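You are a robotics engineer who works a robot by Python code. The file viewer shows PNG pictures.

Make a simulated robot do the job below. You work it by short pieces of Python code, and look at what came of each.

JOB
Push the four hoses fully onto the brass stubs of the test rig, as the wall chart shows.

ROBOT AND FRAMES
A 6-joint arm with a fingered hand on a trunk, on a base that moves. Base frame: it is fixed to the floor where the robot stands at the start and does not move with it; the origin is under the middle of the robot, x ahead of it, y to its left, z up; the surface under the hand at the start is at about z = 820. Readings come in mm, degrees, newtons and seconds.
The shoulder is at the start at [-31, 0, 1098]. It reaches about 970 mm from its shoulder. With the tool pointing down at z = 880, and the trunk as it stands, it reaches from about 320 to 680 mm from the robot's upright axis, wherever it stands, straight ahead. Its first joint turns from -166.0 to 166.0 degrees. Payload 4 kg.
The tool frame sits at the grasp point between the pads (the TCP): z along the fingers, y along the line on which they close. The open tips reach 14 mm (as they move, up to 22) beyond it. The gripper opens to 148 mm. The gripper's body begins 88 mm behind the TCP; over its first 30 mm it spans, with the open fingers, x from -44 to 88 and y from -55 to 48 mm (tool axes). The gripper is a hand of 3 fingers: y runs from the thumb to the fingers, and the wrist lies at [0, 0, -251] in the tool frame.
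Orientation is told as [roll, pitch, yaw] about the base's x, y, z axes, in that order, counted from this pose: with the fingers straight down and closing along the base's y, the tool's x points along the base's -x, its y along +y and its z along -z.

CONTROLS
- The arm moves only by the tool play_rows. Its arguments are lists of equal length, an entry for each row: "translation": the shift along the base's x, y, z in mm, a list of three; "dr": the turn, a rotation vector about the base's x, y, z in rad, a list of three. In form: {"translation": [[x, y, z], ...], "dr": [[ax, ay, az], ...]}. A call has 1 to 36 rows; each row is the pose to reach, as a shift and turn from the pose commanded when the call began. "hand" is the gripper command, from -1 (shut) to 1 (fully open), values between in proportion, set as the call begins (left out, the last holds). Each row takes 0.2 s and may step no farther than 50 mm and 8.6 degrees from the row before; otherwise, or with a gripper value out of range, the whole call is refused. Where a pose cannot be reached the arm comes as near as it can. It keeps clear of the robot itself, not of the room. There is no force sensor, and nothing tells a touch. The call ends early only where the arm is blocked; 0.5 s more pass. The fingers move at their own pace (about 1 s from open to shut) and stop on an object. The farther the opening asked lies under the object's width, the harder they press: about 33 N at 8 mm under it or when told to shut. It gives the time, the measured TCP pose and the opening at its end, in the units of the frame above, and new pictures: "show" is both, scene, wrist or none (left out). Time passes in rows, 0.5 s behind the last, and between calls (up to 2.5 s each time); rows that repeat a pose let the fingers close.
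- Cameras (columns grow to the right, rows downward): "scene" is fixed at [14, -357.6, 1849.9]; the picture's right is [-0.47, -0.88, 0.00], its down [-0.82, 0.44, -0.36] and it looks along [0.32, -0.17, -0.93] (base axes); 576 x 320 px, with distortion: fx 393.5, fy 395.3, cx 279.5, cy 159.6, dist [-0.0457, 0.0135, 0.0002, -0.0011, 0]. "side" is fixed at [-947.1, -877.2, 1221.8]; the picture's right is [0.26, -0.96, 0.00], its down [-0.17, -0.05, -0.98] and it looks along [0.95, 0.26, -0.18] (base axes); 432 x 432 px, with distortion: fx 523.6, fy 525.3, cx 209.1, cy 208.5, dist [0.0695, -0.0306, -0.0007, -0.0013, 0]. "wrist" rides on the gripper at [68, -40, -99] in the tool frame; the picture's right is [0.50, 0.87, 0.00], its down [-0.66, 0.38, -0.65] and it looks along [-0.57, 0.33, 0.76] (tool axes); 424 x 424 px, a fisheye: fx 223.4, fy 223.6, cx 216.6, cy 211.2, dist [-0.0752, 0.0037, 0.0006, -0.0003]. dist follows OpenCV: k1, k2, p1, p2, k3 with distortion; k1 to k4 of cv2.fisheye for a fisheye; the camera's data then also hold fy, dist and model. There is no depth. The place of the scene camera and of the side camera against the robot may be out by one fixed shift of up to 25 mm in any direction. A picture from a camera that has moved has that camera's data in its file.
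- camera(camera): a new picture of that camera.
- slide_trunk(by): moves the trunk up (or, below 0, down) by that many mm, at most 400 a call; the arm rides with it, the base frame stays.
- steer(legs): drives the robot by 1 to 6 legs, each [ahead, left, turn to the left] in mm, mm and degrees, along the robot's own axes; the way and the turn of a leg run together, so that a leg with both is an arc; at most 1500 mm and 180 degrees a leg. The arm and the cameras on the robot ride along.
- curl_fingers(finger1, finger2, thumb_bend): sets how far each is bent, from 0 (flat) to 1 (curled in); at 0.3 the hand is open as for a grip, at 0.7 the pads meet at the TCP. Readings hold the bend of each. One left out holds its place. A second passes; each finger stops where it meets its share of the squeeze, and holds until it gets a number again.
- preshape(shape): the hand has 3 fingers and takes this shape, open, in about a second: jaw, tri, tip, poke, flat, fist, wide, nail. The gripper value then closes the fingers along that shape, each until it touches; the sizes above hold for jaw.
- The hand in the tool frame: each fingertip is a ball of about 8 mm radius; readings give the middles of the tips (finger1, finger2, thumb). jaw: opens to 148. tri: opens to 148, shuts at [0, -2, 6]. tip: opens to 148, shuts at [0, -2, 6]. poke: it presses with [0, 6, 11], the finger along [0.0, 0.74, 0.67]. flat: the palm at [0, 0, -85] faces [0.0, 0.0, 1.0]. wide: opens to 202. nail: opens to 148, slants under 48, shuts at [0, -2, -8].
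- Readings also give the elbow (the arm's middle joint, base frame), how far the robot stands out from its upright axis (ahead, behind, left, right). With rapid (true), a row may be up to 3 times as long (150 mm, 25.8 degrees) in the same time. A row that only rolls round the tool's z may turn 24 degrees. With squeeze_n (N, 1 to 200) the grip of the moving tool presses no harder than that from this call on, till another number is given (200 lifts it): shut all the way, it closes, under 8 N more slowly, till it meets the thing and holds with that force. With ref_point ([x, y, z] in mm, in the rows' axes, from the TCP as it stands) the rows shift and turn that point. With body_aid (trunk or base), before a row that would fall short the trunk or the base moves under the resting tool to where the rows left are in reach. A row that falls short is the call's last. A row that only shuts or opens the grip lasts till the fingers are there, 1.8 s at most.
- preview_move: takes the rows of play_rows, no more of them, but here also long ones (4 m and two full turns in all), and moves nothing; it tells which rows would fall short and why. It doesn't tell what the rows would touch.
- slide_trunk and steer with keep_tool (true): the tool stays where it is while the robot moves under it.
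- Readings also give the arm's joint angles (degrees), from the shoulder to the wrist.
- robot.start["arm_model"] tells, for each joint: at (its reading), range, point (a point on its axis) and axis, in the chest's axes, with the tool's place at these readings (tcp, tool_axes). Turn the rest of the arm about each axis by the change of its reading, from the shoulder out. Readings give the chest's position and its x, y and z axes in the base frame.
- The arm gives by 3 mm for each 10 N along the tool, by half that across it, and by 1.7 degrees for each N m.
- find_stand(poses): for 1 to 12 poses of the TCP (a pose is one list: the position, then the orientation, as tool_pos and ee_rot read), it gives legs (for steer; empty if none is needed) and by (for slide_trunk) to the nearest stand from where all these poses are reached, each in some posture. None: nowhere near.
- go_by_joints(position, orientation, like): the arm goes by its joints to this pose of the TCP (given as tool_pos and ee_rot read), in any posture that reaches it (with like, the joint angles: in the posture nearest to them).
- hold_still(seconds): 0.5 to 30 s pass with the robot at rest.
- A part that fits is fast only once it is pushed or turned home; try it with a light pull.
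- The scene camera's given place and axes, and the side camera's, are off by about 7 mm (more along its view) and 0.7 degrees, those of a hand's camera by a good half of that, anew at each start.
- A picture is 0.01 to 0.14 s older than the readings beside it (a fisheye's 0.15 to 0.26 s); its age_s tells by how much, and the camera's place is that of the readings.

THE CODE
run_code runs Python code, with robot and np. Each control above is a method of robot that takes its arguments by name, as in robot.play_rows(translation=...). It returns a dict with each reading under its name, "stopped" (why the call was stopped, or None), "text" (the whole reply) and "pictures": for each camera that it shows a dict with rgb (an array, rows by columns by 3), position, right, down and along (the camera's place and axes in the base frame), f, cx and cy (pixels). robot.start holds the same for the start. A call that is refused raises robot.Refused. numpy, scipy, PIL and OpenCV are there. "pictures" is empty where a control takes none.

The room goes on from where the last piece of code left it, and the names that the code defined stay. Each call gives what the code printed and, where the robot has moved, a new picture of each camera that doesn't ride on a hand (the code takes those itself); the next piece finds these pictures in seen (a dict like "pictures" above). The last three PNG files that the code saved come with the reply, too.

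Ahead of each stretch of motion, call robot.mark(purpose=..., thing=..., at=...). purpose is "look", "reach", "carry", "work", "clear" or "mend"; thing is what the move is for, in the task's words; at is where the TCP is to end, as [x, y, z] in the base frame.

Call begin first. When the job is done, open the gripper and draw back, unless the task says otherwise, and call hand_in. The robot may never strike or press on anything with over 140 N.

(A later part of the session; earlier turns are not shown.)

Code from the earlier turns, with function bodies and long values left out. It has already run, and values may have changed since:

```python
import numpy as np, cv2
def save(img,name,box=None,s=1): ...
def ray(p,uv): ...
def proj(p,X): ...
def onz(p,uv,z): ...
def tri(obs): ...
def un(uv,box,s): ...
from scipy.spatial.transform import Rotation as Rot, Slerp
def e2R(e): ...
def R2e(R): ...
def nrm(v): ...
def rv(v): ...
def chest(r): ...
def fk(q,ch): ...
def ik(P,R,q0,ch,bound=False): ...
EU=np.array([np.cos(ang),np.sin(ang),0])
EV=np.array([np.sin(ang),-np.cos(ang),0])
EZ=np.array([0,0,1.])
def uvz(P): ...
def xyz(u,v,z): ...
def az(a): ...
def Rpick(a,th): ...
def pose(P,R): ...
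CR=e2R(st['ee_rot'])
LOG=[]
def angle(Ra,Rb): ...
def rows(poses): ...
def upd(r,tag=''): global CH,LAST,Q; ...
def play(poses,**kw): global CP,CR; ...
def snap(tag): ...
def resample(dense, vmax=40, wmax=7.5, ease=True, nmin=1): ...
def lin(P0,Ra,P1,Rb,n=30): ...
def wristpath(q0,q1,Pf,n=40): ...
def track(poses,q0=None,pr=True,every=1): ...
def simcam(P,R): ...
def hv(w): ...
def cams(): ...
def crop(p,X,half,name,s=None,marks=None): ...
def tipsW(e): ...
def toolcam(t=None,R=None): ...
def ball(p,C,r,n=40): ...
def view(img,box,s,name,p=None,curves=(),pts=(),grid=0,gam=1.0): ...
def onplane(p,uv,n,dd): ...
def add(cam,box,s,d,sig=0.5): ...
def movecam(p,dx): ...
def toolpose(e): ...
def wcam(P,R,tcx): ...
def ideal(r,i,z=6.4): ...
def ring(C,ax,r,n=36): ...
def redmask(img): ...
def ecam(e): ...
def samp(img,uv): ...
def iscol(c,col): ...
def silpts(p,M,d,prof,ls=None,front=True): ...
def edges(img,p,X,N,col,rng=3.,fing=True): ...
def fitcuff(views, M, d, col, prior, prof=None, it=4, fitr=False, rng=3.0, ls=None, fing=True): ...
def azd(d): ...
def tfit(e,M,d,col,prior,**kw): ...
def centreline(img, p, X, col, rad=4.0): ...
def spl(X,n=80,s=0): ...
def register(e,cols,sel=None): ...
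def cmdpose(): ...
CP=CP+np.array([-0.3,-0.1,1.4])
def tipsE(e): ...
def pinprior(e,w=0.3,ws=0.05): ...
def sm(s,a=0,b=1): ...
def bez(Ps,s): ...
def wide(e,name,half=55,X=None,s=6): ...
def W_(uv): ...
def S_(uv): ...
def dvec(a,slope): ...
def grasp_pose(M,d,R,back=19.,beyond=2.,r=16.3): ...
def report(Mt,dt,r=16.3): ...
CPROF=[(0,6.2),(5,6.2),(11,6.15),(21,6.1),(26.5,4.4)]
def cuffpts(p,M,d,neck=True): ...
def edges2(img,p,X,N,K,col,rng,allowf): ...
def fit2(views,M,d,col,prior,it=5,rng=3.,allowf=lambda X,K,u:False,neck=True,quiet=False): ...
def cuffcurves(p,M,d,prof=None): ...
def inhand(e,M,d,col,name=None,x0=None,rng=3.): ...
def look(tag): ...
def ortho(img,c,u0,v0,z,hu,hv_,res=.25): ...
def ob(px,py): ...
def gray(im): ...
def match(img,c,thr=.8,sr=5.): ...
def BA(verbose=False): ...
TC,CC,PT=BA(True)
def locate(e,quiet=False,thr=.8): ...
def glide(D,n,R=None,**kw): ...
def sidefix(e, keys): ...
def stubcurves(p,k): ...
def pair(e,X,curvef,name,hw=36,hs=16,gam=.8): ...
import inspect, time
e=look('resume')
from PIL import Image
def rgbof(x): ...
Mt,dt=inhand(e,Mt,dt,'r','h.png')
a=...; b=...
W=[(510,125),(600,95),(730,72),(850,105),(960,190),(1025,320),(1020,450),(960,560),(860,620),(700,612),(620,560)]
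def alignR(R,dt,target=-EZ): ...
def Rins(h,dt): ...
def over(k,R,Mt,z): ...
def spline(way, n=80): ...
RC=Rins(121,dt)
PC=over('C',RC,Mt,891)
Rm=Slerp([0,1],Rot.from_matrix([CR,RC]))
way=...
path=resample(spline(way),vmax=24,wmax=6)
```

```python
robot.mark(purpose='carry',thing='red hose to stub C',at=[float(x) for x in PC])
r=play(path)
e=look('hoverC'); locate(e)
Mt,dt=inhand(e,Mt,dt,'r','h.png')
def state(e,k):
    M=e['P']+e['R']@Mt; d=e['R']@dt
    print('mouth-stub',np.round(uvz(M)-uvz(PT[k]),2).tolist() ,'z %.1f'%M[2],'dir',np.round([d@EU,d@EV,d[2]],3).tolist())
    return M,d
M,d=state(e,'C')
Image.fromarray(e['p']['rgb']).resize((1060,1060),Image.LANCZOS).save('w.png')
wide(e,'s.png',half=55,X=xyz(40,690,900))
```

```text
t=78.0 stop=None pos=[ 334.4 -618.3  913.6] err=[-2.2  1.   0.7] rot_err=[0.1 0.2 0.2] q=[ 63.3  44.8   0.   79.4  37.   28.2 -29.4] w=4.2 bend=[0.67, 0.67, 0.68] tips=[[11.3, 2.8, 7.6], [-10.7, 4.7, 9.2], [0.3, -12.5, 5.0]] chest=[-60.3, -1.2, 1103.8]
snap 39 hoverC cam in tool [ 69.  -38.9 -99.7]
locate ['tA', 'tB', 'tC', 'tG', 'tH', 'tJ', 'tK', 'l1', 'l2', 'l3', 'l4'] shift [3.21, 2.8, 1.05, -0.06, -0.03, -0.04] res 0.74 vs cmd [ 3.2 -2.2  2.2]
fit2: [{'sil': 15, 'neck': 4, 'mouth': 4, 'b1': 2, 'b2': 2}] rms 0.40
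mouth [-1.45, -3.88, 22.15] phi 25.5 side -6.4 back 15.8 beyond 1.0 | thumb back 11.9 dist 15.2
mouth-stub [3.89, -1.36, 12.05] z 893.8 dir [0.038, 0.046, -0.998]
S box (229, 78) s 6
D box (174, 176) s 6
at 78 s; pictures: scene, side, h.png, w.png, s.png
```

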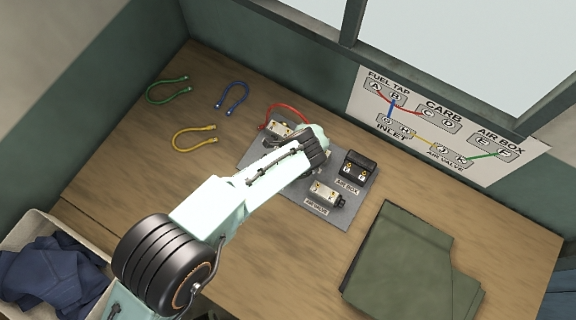

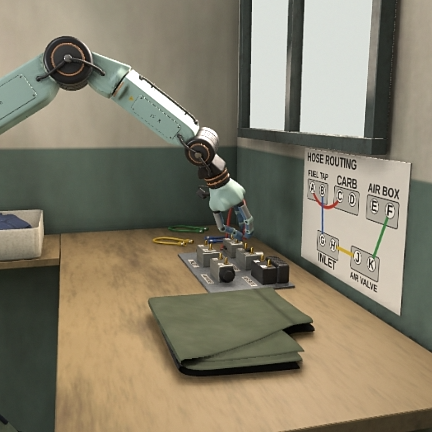

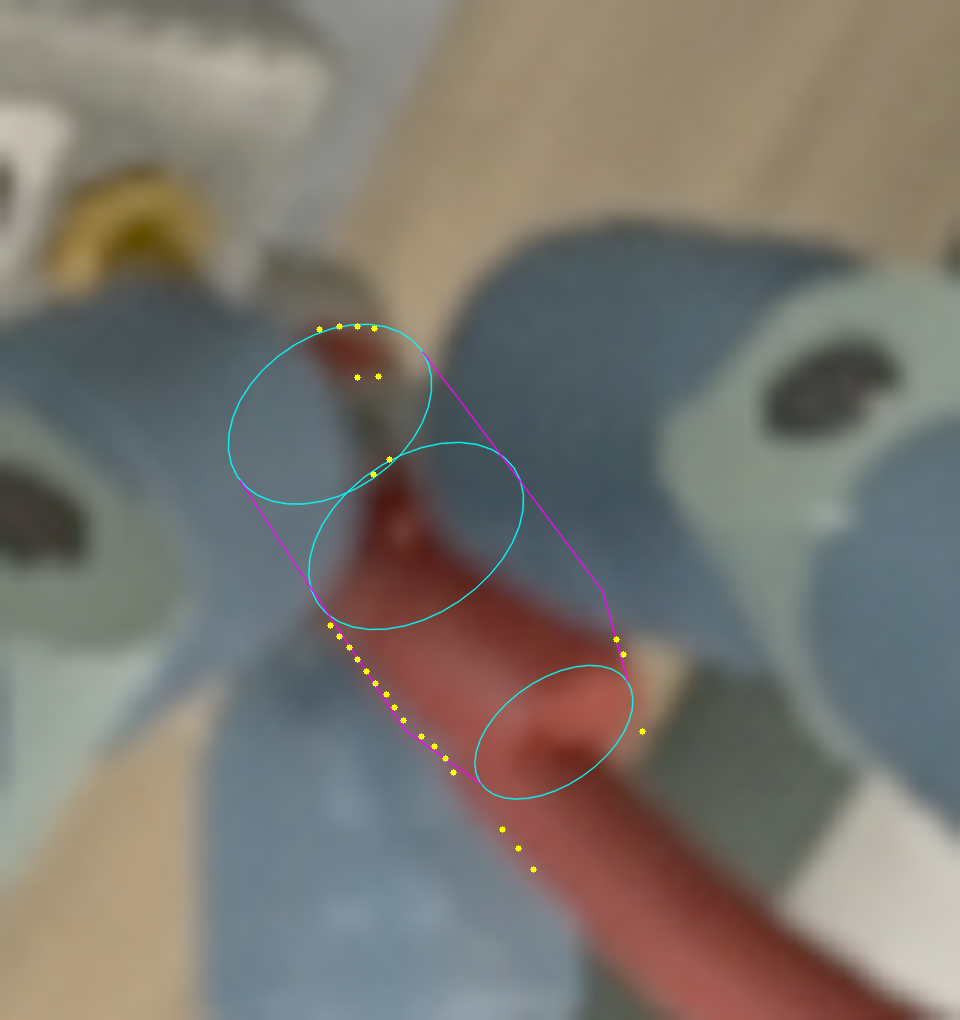

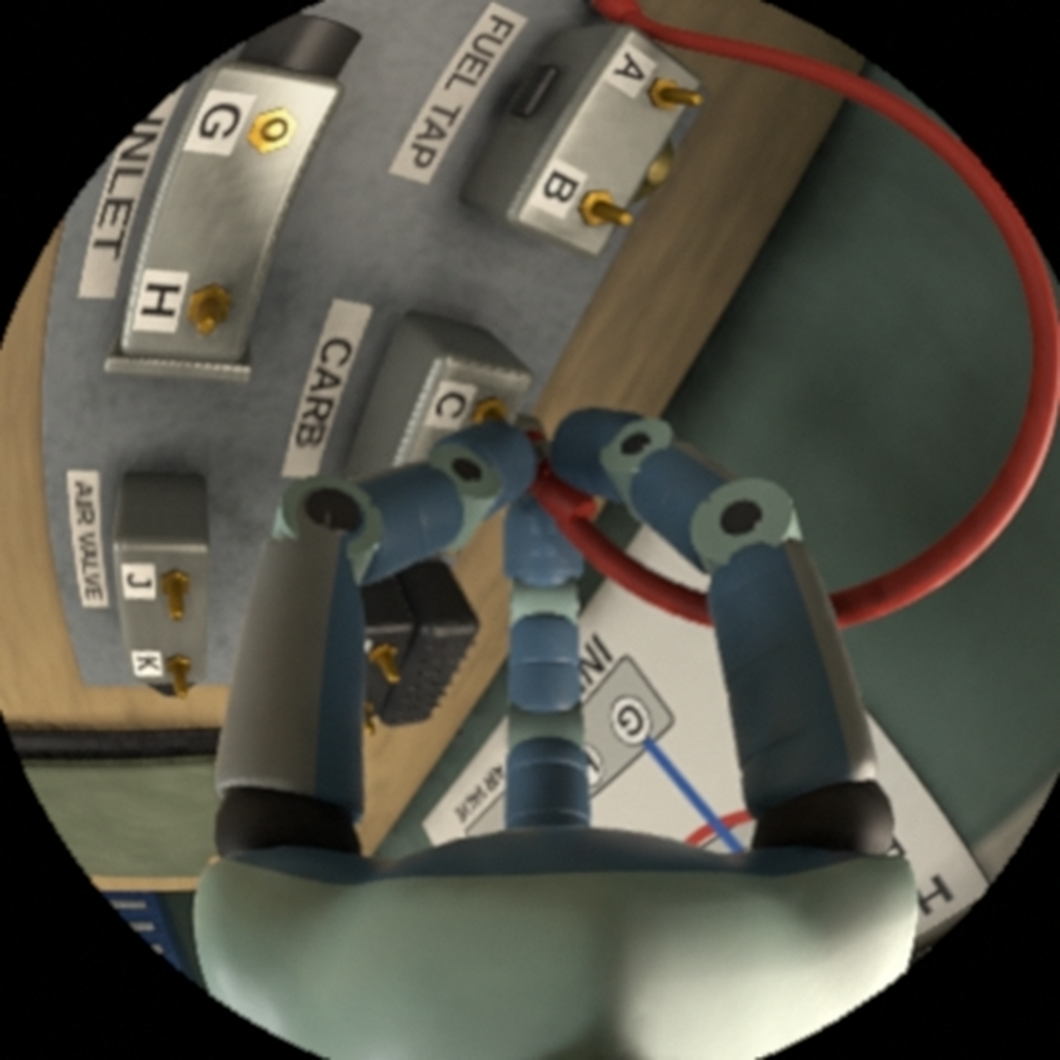

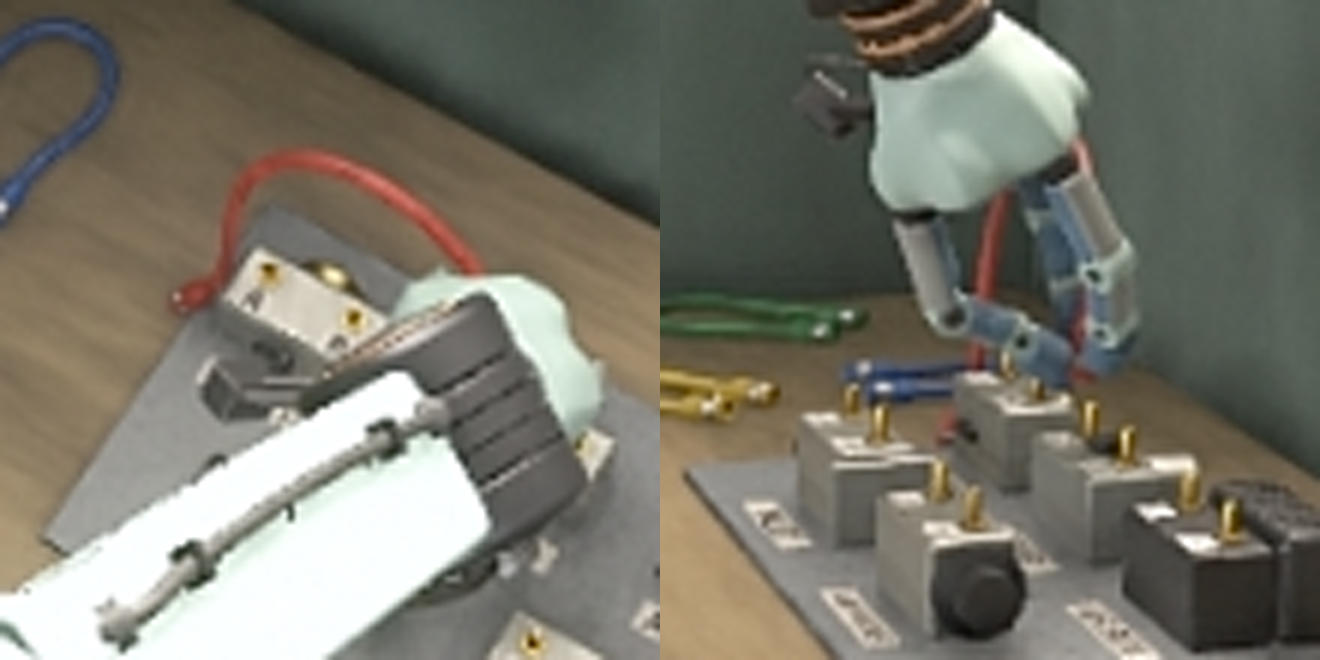

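```python
e0=LOG[38]
Mt=np.array([-2.17,-4.85,22.15]); dt=nrm([np.sin(np.radians(-8.7)),-np.cos(np.radians(8.7))*np.sin(np.radians(28.2)),np.cos(np.radians(8.7))*np.cos(np.radians(28.2))])
e=look('hoverC2'); locate(e)
print('toolpose vs cmd',uvz(toolpose(e)[0]-CP), 'MP',uvz(e['MP']-CP),'fk',uvz(fk(e['q'],e['ch'])[0]-CP))
for k,v in e['mm'].items(): print(k,np.round(v[0]-proj(e['cam'],PT[k]),2),np.round(v[1:],2) if len(v)>1 and np.isscalar(v[1]) else '')
M,d=state(e,'C')
box=(185,145,255,225)
a=view(e0['p']['rgb'],box,9,None,TC,cuffcurves(TC,Mt,dt),gam=.6); b=view(e['p']['rgb'],box,9,None,e['cam'],cuffcurves(e['cam'],M,d)+stubcurves(e['cam'],'C'),gam=.6)
Image.fromarray(np.hstack([a,b])).save('h.png')
pair(e,PT['C'],lambda p:cuffcurves(p,M,d)+stubcurves(p,'C'),'w.png')
```

```text
snap 40 hoverC2 cam in tool [ 69.  -38.9 -99.7]
locate ['tA', 'tB', 'tC', 'tG', 'tH', 'tJ', 'tK', 'l1', 'l2', 'l3', 'l4'] shift [3.21, 2.81, 1.06, -0.06, -0.03, -0.04] res 0.73 vs cmd [ 3.2 -2.2  2.2]
toolpose vs cmd [-1.  -1.4  1.2] MP [-1.4 -2.   0.7] fk [-0.6 -0.6  1.2]
tA [0.3 0.7] [0.9]
tB [ 0.1 -0. ] [0.9]
tC [ 0.  -0.2] [0.9]
tG [0.1 0.2] [0.9]
tH [-0.2 -0.1] [0.9]
tJ [ 0.1 -0.1] [1.]
tK [0.3 0.1] [1.]
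l1 [-0.2 -0. ] [0.8]
l2 [-0.2 -0.3] [0.9]
l3 [-0.1 -0. ] [1.]
l4 [-0.2  0. ] [0.9]
mouth-stub [3.24, -2.21, 11.5] z 893.2 dir [-0.002, -0.002, -1.0]
box (167, 138) s 8.0
box (229, 227) s 18.0
at 78 s; pictures: h.png, w.png
```

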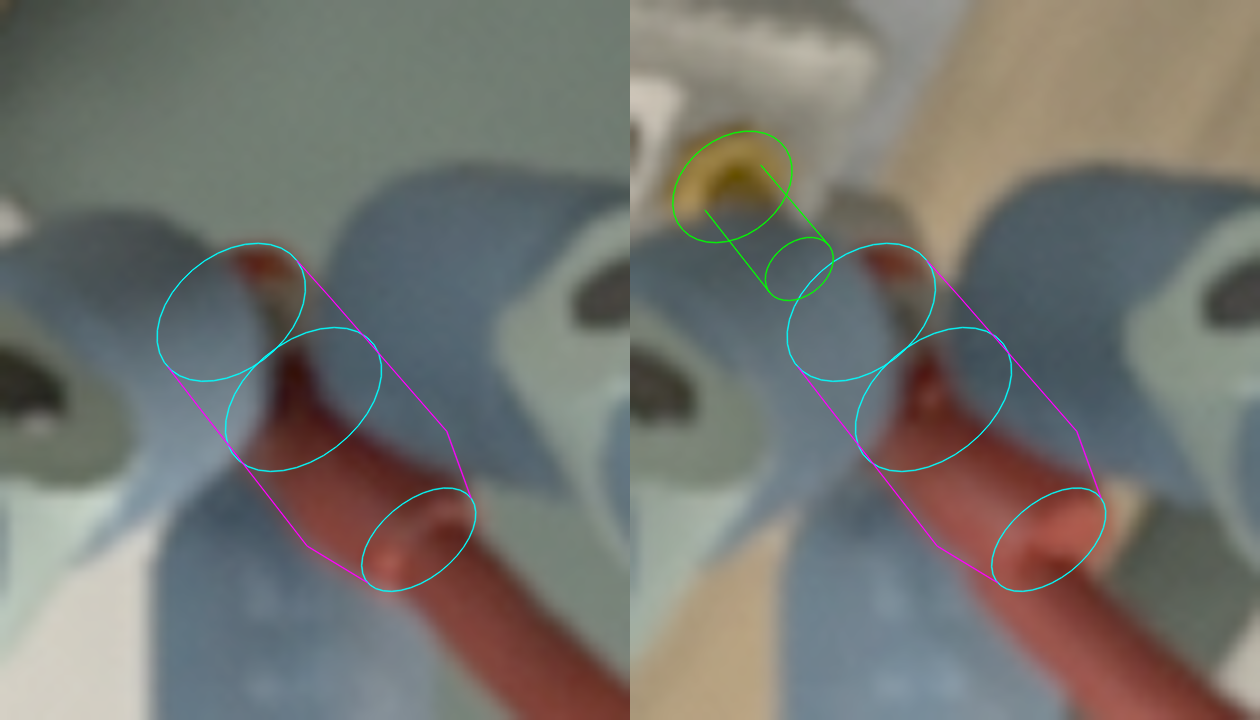

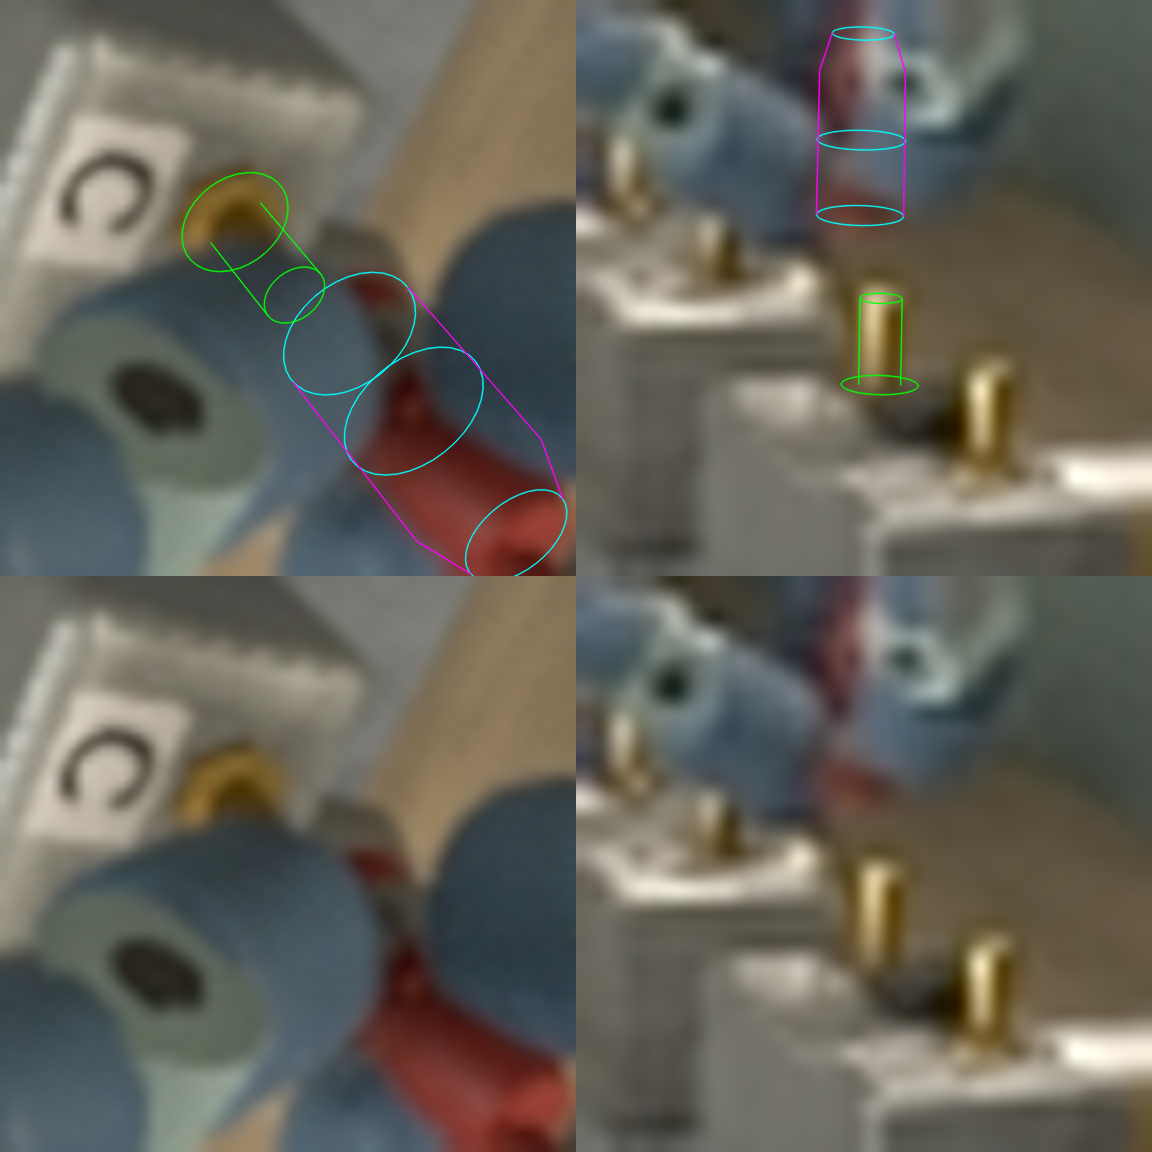

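```python
print({k:v for k,v in e['p'].items() if k!='rgb'})
def goal(e,k,z):
    M=e['P']+e['R']@Mt; T=PT[k].copy(); T[2]=z; return T-M
D=goal(e,'C',885.5); print(uvz(D))
robot.mark(purpose='work',thing='red hose onto stub C',at=[float(x) for x in over('C',CR,Mt,869)])
r=glide(D,3)
e=look('nearC'); locate(e)
print('toolpose vs cmd',uvz(toolpose(e)[0]-CP), 'MP',uvz(e['MP']-CP),'fk',uvz(fk(e['q'],e['ch'])[0]-CP))
M,d=state(e,'C')
pair(e,PT['C'],lambda p:cuffcurves(p,M,d)+stubcurves(p,'C'),'w.png')
```

```text
{'position': array([ 341.8, -519. ,  992.9]), 'right': array([ 0.8, -0.4,  0.5]), 'down': array([-0.6, -0.4,  0.6]), 'along': array([-0.1, -0.8, -0.6]), 'f': 223.4, 'cx': 216.6, 'cy': 211.2, 'fy': 223.6, 'dist': array([-0.1,  0. ,  0. , -0. ]), 'model': 'fisheye', 'age_s': 0.212}
[-3.2  2.2 -7.7]
t=78.8 stop=None pos=[ 336.3 -622.1  905.4] err=[1.3 0.8 0.2] rot_err=[0.1 0.2 0.2] q=[ 63.3  46.    0.   78.5  37.3  27.9 -29.8] w=4.2 bend=[0.67, 0.67, 0.68] tips=[[11.3, 2.8, 7.6], [-10.7, 4.7, 9.2], [0.3, -12.5, 5.0]] chest=[-60.2, -1.2, 1103.8]
snap 41 nearC cam in tool [ 67.4 -39.4 -99.6]
locate ['tA', 'tB', 'tC', 'tG', 'tH', 'tJ', 'tK', 'l2', 'l3', 'l4'] shift [-1.16, 1.98, 1.35, -0.1, 0.04, 0.02] res 0.73 vs cmd [ 1.1 -2.   1.9]
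toolpose vs cmd [1.1 0.3 0.6] MP [ 1.5 -0.   0.2] fk [1.1 0.8 1. ]
mouth-stub [-2.17, 0.13, 3.49] z 885.2 dir [-0.003, -0.002, -1.0]
box (173, 138) s 8.0
box (229, 227) s 18.0
at 79 s; pictures: scene, side, w.png
```

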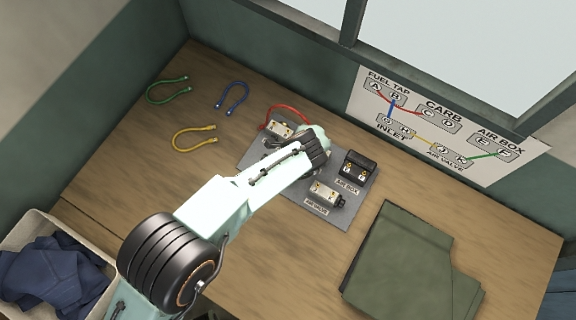

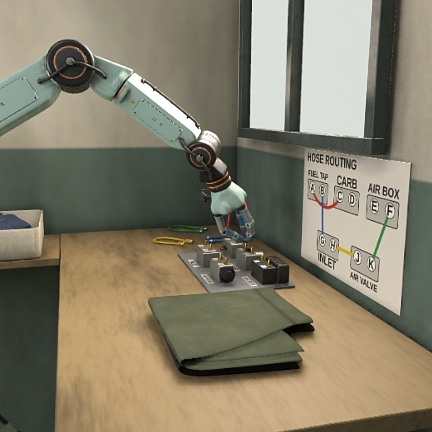

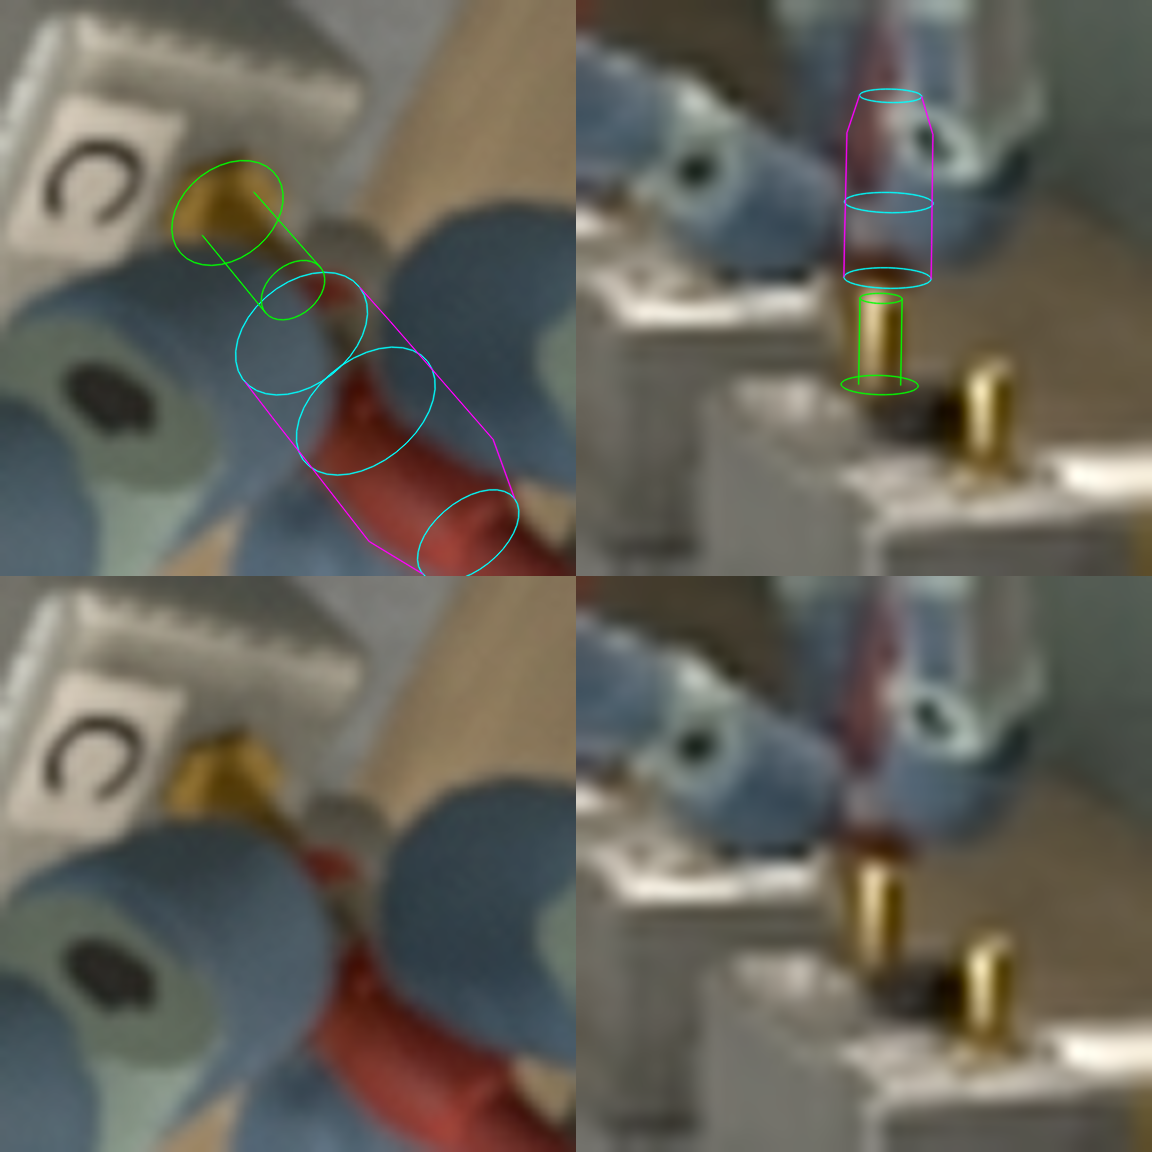

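```python
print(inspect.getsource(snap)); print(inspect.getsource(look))
for i in range(3):
    r=robot.camera(camera='wrist'); print({k:(v if k not in('pictures','text') else '') for k,v in r.items()}, r['pictures']['wrist']['age_s'])
e=look('nearC2'); locate(e); M,d=state(e,'C')
```

```text
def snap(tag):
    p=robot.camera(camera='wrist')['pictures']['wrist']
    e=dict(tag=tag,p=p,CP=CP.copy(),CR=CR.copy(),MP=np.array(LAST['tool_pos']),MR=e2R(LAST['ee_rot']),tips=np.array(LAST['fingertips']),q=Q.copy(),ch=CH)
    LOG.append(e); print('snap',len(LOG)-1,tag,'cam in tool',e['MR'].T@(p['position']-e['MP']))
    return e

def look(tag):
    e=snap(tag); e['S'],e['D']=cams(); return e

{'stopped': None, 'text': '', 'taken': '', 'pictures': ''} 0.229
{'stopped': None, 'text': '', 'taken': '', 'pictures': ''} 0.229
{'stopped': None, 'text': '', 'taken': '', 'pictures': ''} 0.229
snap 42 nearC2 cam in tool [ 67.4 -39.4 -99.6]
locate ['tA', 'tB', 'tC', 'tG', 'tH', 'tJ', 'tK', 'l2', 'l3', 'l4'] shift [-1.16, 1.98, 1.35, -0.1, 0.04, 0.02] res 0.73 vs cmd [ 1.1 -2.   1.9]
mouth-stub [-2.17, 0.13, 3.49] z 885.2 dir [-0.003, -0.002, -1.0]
at 79 s; pictures: none, as the robot has not moved
```

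```python
D=goal(e,'C',883.8); print(uvz(D))
r=glide(D,2)
e=look('nearC3'); locate(e)
print('toolpose vs cmd',uvz(toolpose(e)[0]-CP), 'MP',uvz(e['MP']-CP),'fk',uvz(fk(e['q'],e['ch'])[0]-CP))
M,d=state(e,'C')
pair(e,PT['C'],lambda p:cuffcurves(p,M,d)+stubcurves(p,'C'),'w.png')
```

```text
[ 2.2 -0.1 -1.4]
t=79.3 stop=None pos=[ 337.3 -621.9  903.9] err=[ 0.5 -0.2  0.1] rot_err=[0.1 0.2 0.2] q=[ 63.2  46.1   0.   78.5  37.3  27.8 -29.7] w=4.2 bend=[0.67, 0.67, 0.68] tips=[[11.3, 2.8, 7.6], [-10.7, 4.7, 9.2], [0.3, -12.5, 5.0]] chest=[-60.1, -1.1, 1103.8]
snap 43 nearC3 cam in tool [ 68.9 -39.9 -99.4]
locate ['tA', 'tB', 'tC', 'tH', 'tJ', 'tK', 'l2', 'l3', 'l4'] shift [-2.01, 0.7, 1.38, -0.09, 0.03, -0.02] res 0.9 vs cmd [-1.  -1.1  2. ]
toolpose vs cmd [0.3 0.5 0.6] MP [0.3 0.5 0.1] fk [-0.1  0.9  1.2]
mouth-stub [-2.15, 0.91, 2.15] z 883.8 dir [-0.003, -0.001, -1.0]
box (173, 139) s 8.0
box (229, 227) s 18.0
at 79 s; pictures: scene, side, w.png
```

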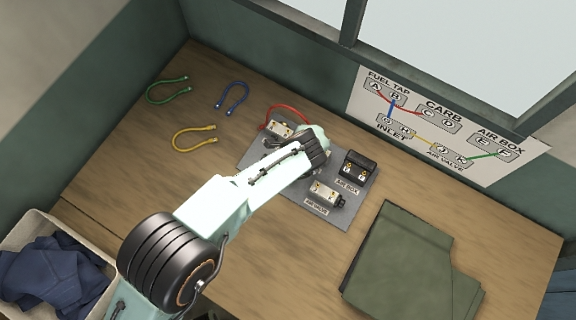

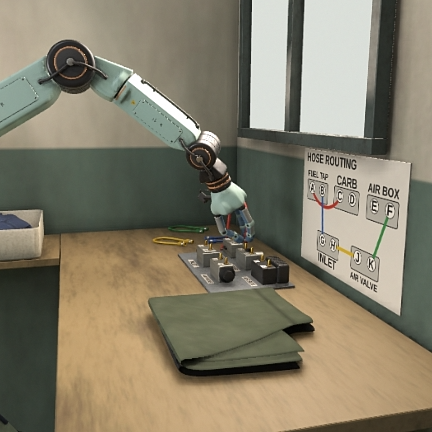

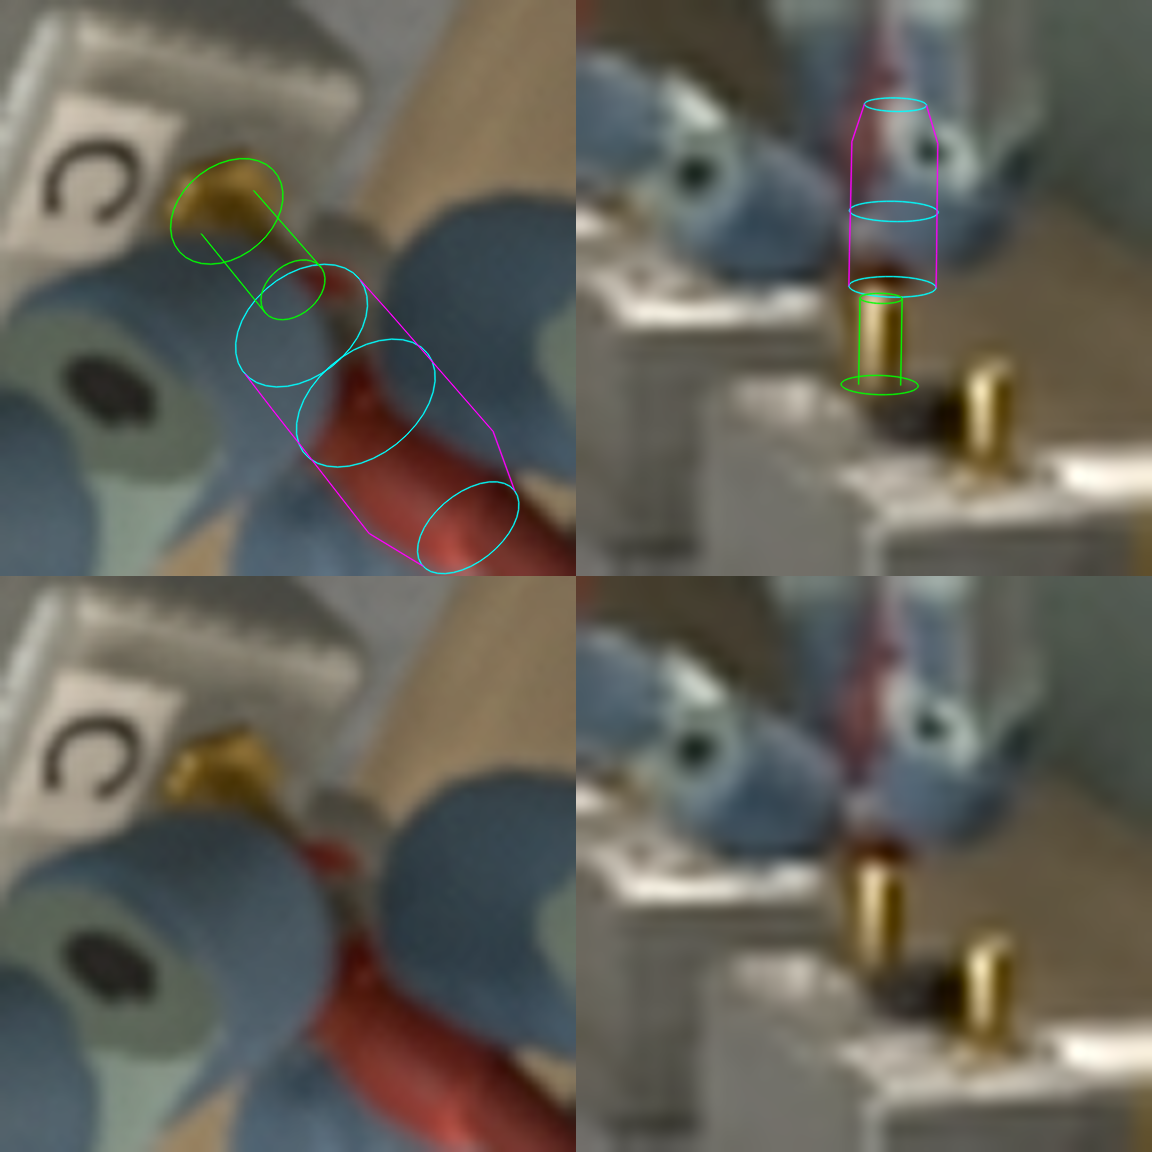

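```python
D=EU*2.0-EV*0.6
r=play([(CP+D,CR),(CP+D-[0,0,1.5],CR),(CP+D-[0,0,4.5],CR)])
def chk(k,tag,name='w.png'):
    global e,M,d
    e=look(tag); locate(e)
    print('toolpose vs cmd',uvz(toolpose(e)[0]-CP))
    M,d=state(e,k)
    pair(e,PT[k],lambda p:cuffcurves(p,M,d)+stubcurves(p,k),name)
chk('C','onC1')
```

```text
t=80.1 stop=None pos=[ 337.7 -619.4  902.3] err=[-0.5  0.7  3. ] rot_err=[0.1 0.1 0.2] q=[ 62.9  46.2   0.   78.9  37.9  27.2 -30.1] w=4.2 bend=[0.67, 0.67, 0.68] tips=[[11.8, 2.4, 9.1], [-9.7, 5.5, 8.4], [0.3, -12.5, 5.0]] chest=[-60.3, -0.7, 1103.8]
snap 44 onC1 cam in tool [ 68.6 -40.  -98.1]
locate ['tA', 'tB', 'tG', 'tH', 'tJ', 'tK', 'l2', 'l3'] shift [-0.25, 1.05, 0.38, -0.05, 0.02, -0.04] res 0.74 vs cmd [ 0.8 -1.4  3. ]
toolpose vs cmd [ 0.4 -0.3  2.6]
mouth-stub [1.67, 0.1, -1.32] z 880.4 dir [-0.003, -0.0, -1.0]
box (174, 146) s 8.0
box (229, 227) s 18.0
at 80 s; pictures: scene, side, w.png
```

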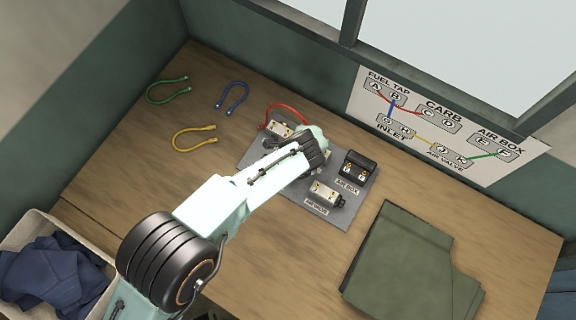

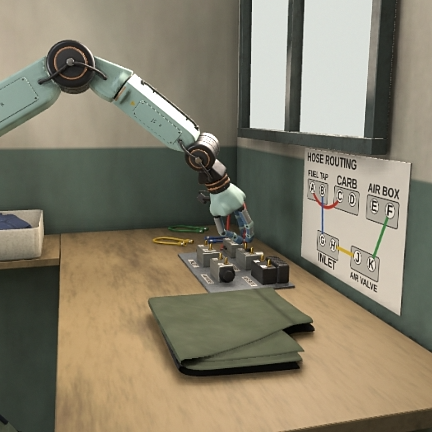

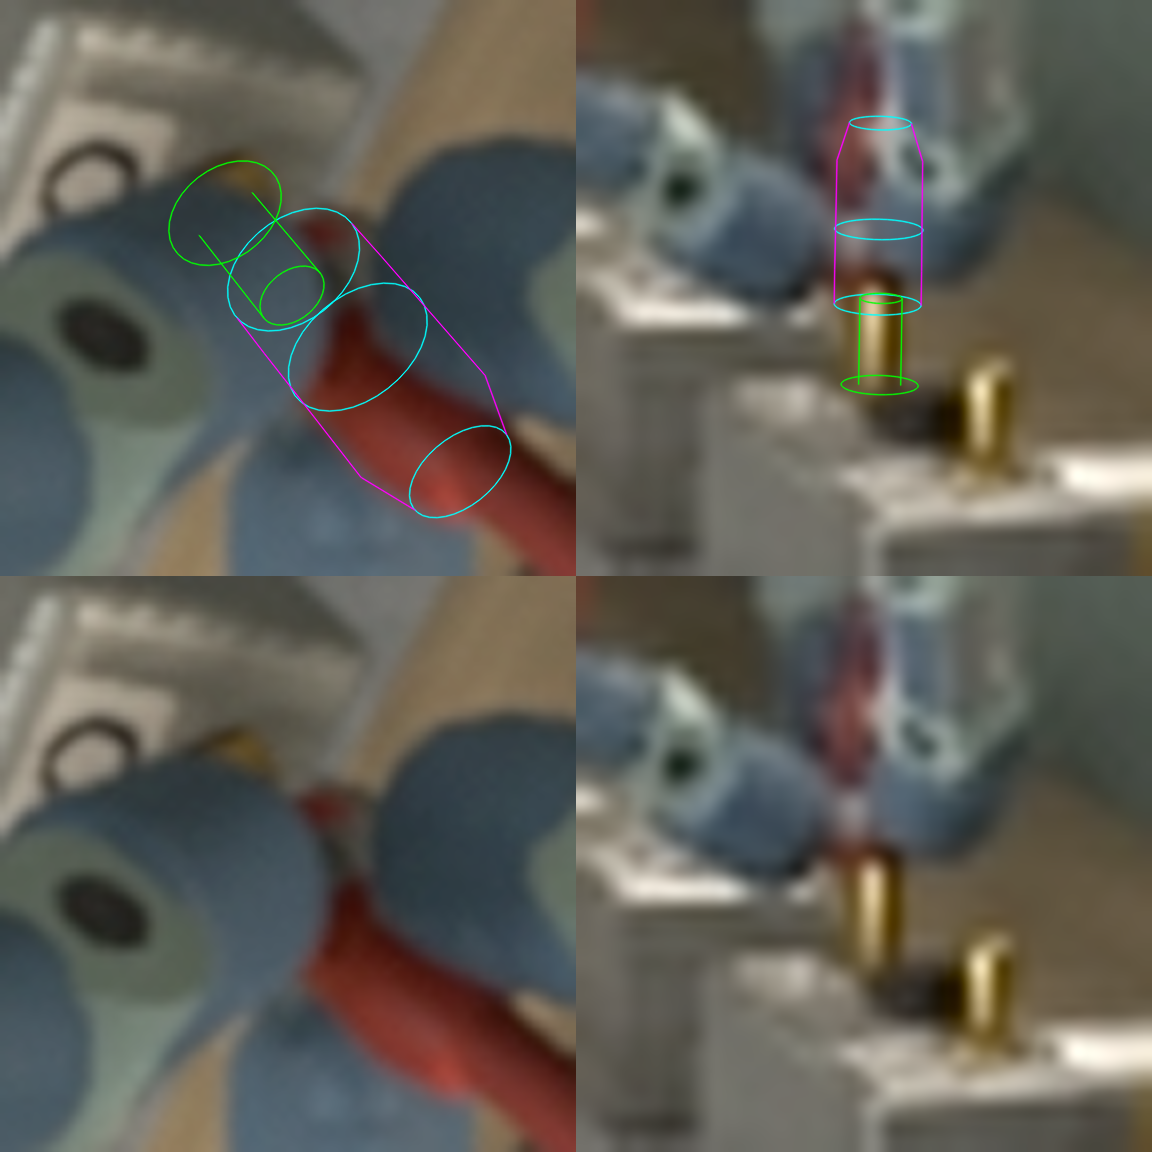

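```python
D=-EU*2.0+EV*0.4
r=play([(CP+[0,0,4.]+D*.3,CR),(CP+D+[0,0,4.5],CR),(CP+D+[0,0,4.5],CR),(CP+D+[0,0,4.5],CR)])
chk('C','nearC4')
box=(185,145,255,225)
a=view(LOG[43]['p']['rgb'],box,9,None,TC,cuffcurves(TC,Mt,dt),gam=.6); b=view(e['p']['rgb'],box,9,None,e['cam'],cuffcurves(e['cam'],M,d)+stubcurves(e['cam'],'C'),gam=.6)
Image.fromarray(np.hstack([a,b])).save('h.png')
```

```text
t=81.1 stop=None pos=[ 336.9 -621.2  903.2] err=[ 0.2  0.3 -0.6] rot_err=[0.1 0.2 0.2] q=[ 63.2  46.1   0.   78.5  37.4  27.7 -29.8] w=3.8 bend=[0.67, 0.67, 0.68] tips=[[11.8, 2.4, 9.1], [-9.7, 5.7, 9.5], [0.3, -12.5, 5.0]] chest=[-60.2, -1.1, 1103.8]
snap 45 nearC4 cam in tool [ 70.2 -39.7 -99.8]
locate ['tA', 'tB', 'tG', 'tH', 'tJ', 'tK', 'l2', 'l3', 'l4'] shift [-0.61, 0.87, 0.03, -0.15, 0.04, 0.0] res 0.69 vs cmd [ 0.7 -0.8  0.3]
toolpose vs cmd [0.8 0.3 0.3]
mouth-stub [-0.41, 1.07, 0.53] z 882.2 dir [-0.003, -0.001, -1.0]
box (173, 142) s 8.0
box (229, 227) s 18.0
at 81 s; pictures: scene, side, w.png, h.png
```

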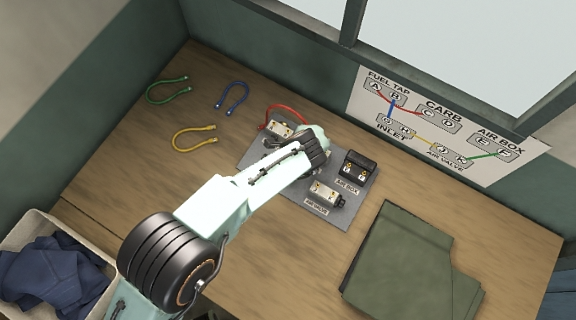

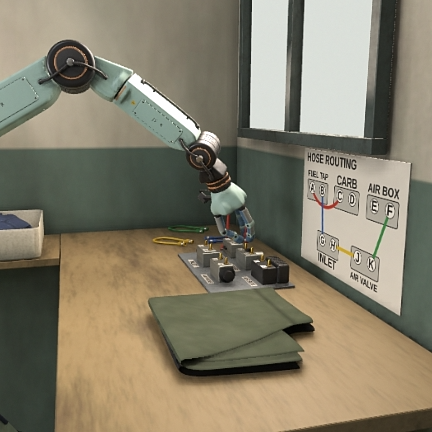

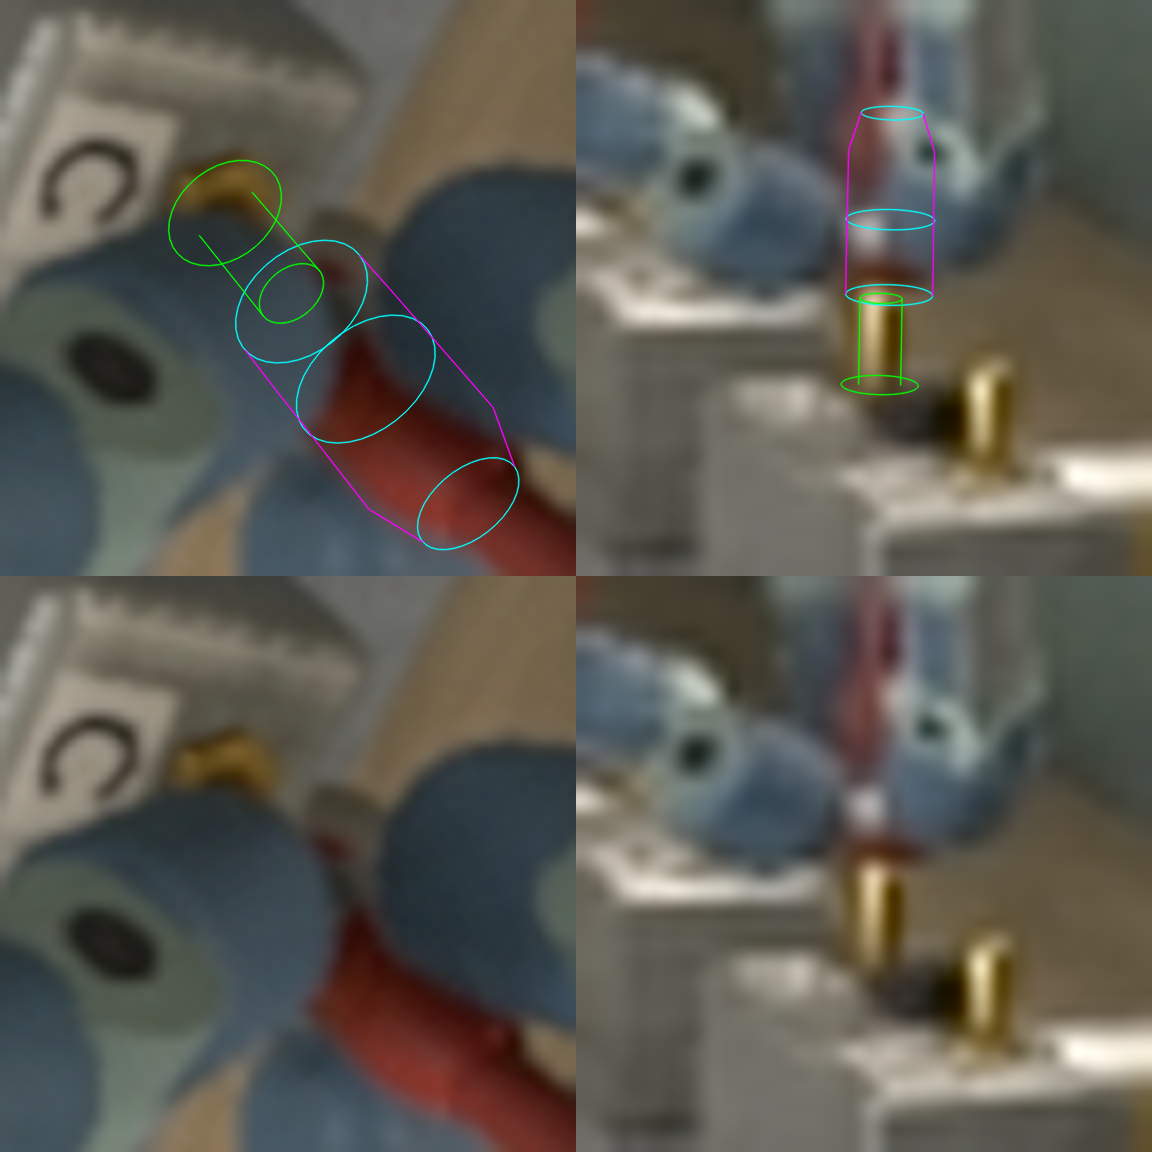

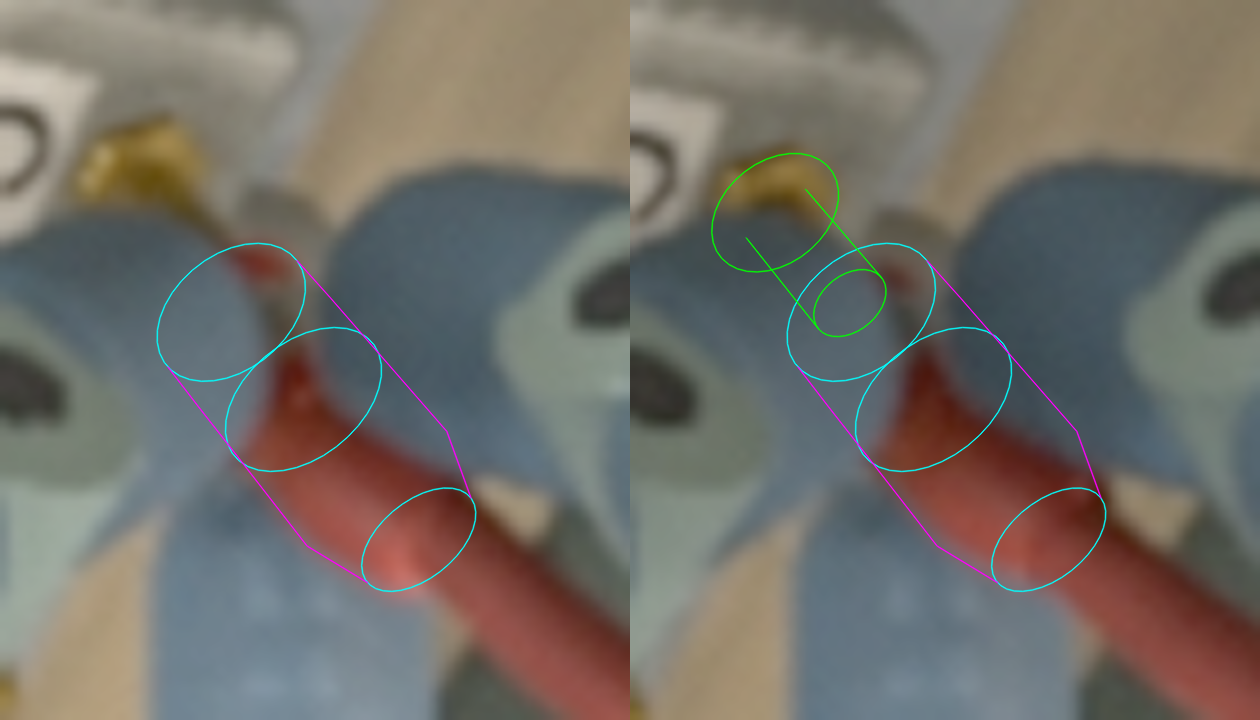

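```python
print(CPROF)
M2,d2=inhand(e,Mt-dt*2,dt,'r','h.png')
print(uvz(e['P']+e['R']@M2)-uvz(PT['C']), uvz(e['R']@d2*100))
ims=[view(LOG[i]['p']['rgb'],(195,160,255,220),10,None,gam=.55) for i in (38,43,44,45)]
Image.fromarray(np.vstack([np.hstack(ims[:2]),np.hstack(ims[2:])])).save('w.png')
```

```text
[(0, 6.2), (5, 6.2), (11, 6.15), (21, 6.1), (26.5, 4.4)]
fit2: [{'sil': 12, 'neck': 6, 'mouth': 2, 'b1': 1, 'b2': 2}] rms 0.28
mouth [-2.35, -4.78, 19.86] phi 29.1 side -13.5 back 13.9 beyond 2.6 | thumb back 9.6 dist 14.0
[-0.9  0.1  2.5] [ -8.6  -1.6 -99.6]
at 81 s; pictures: h.png, w.png
```

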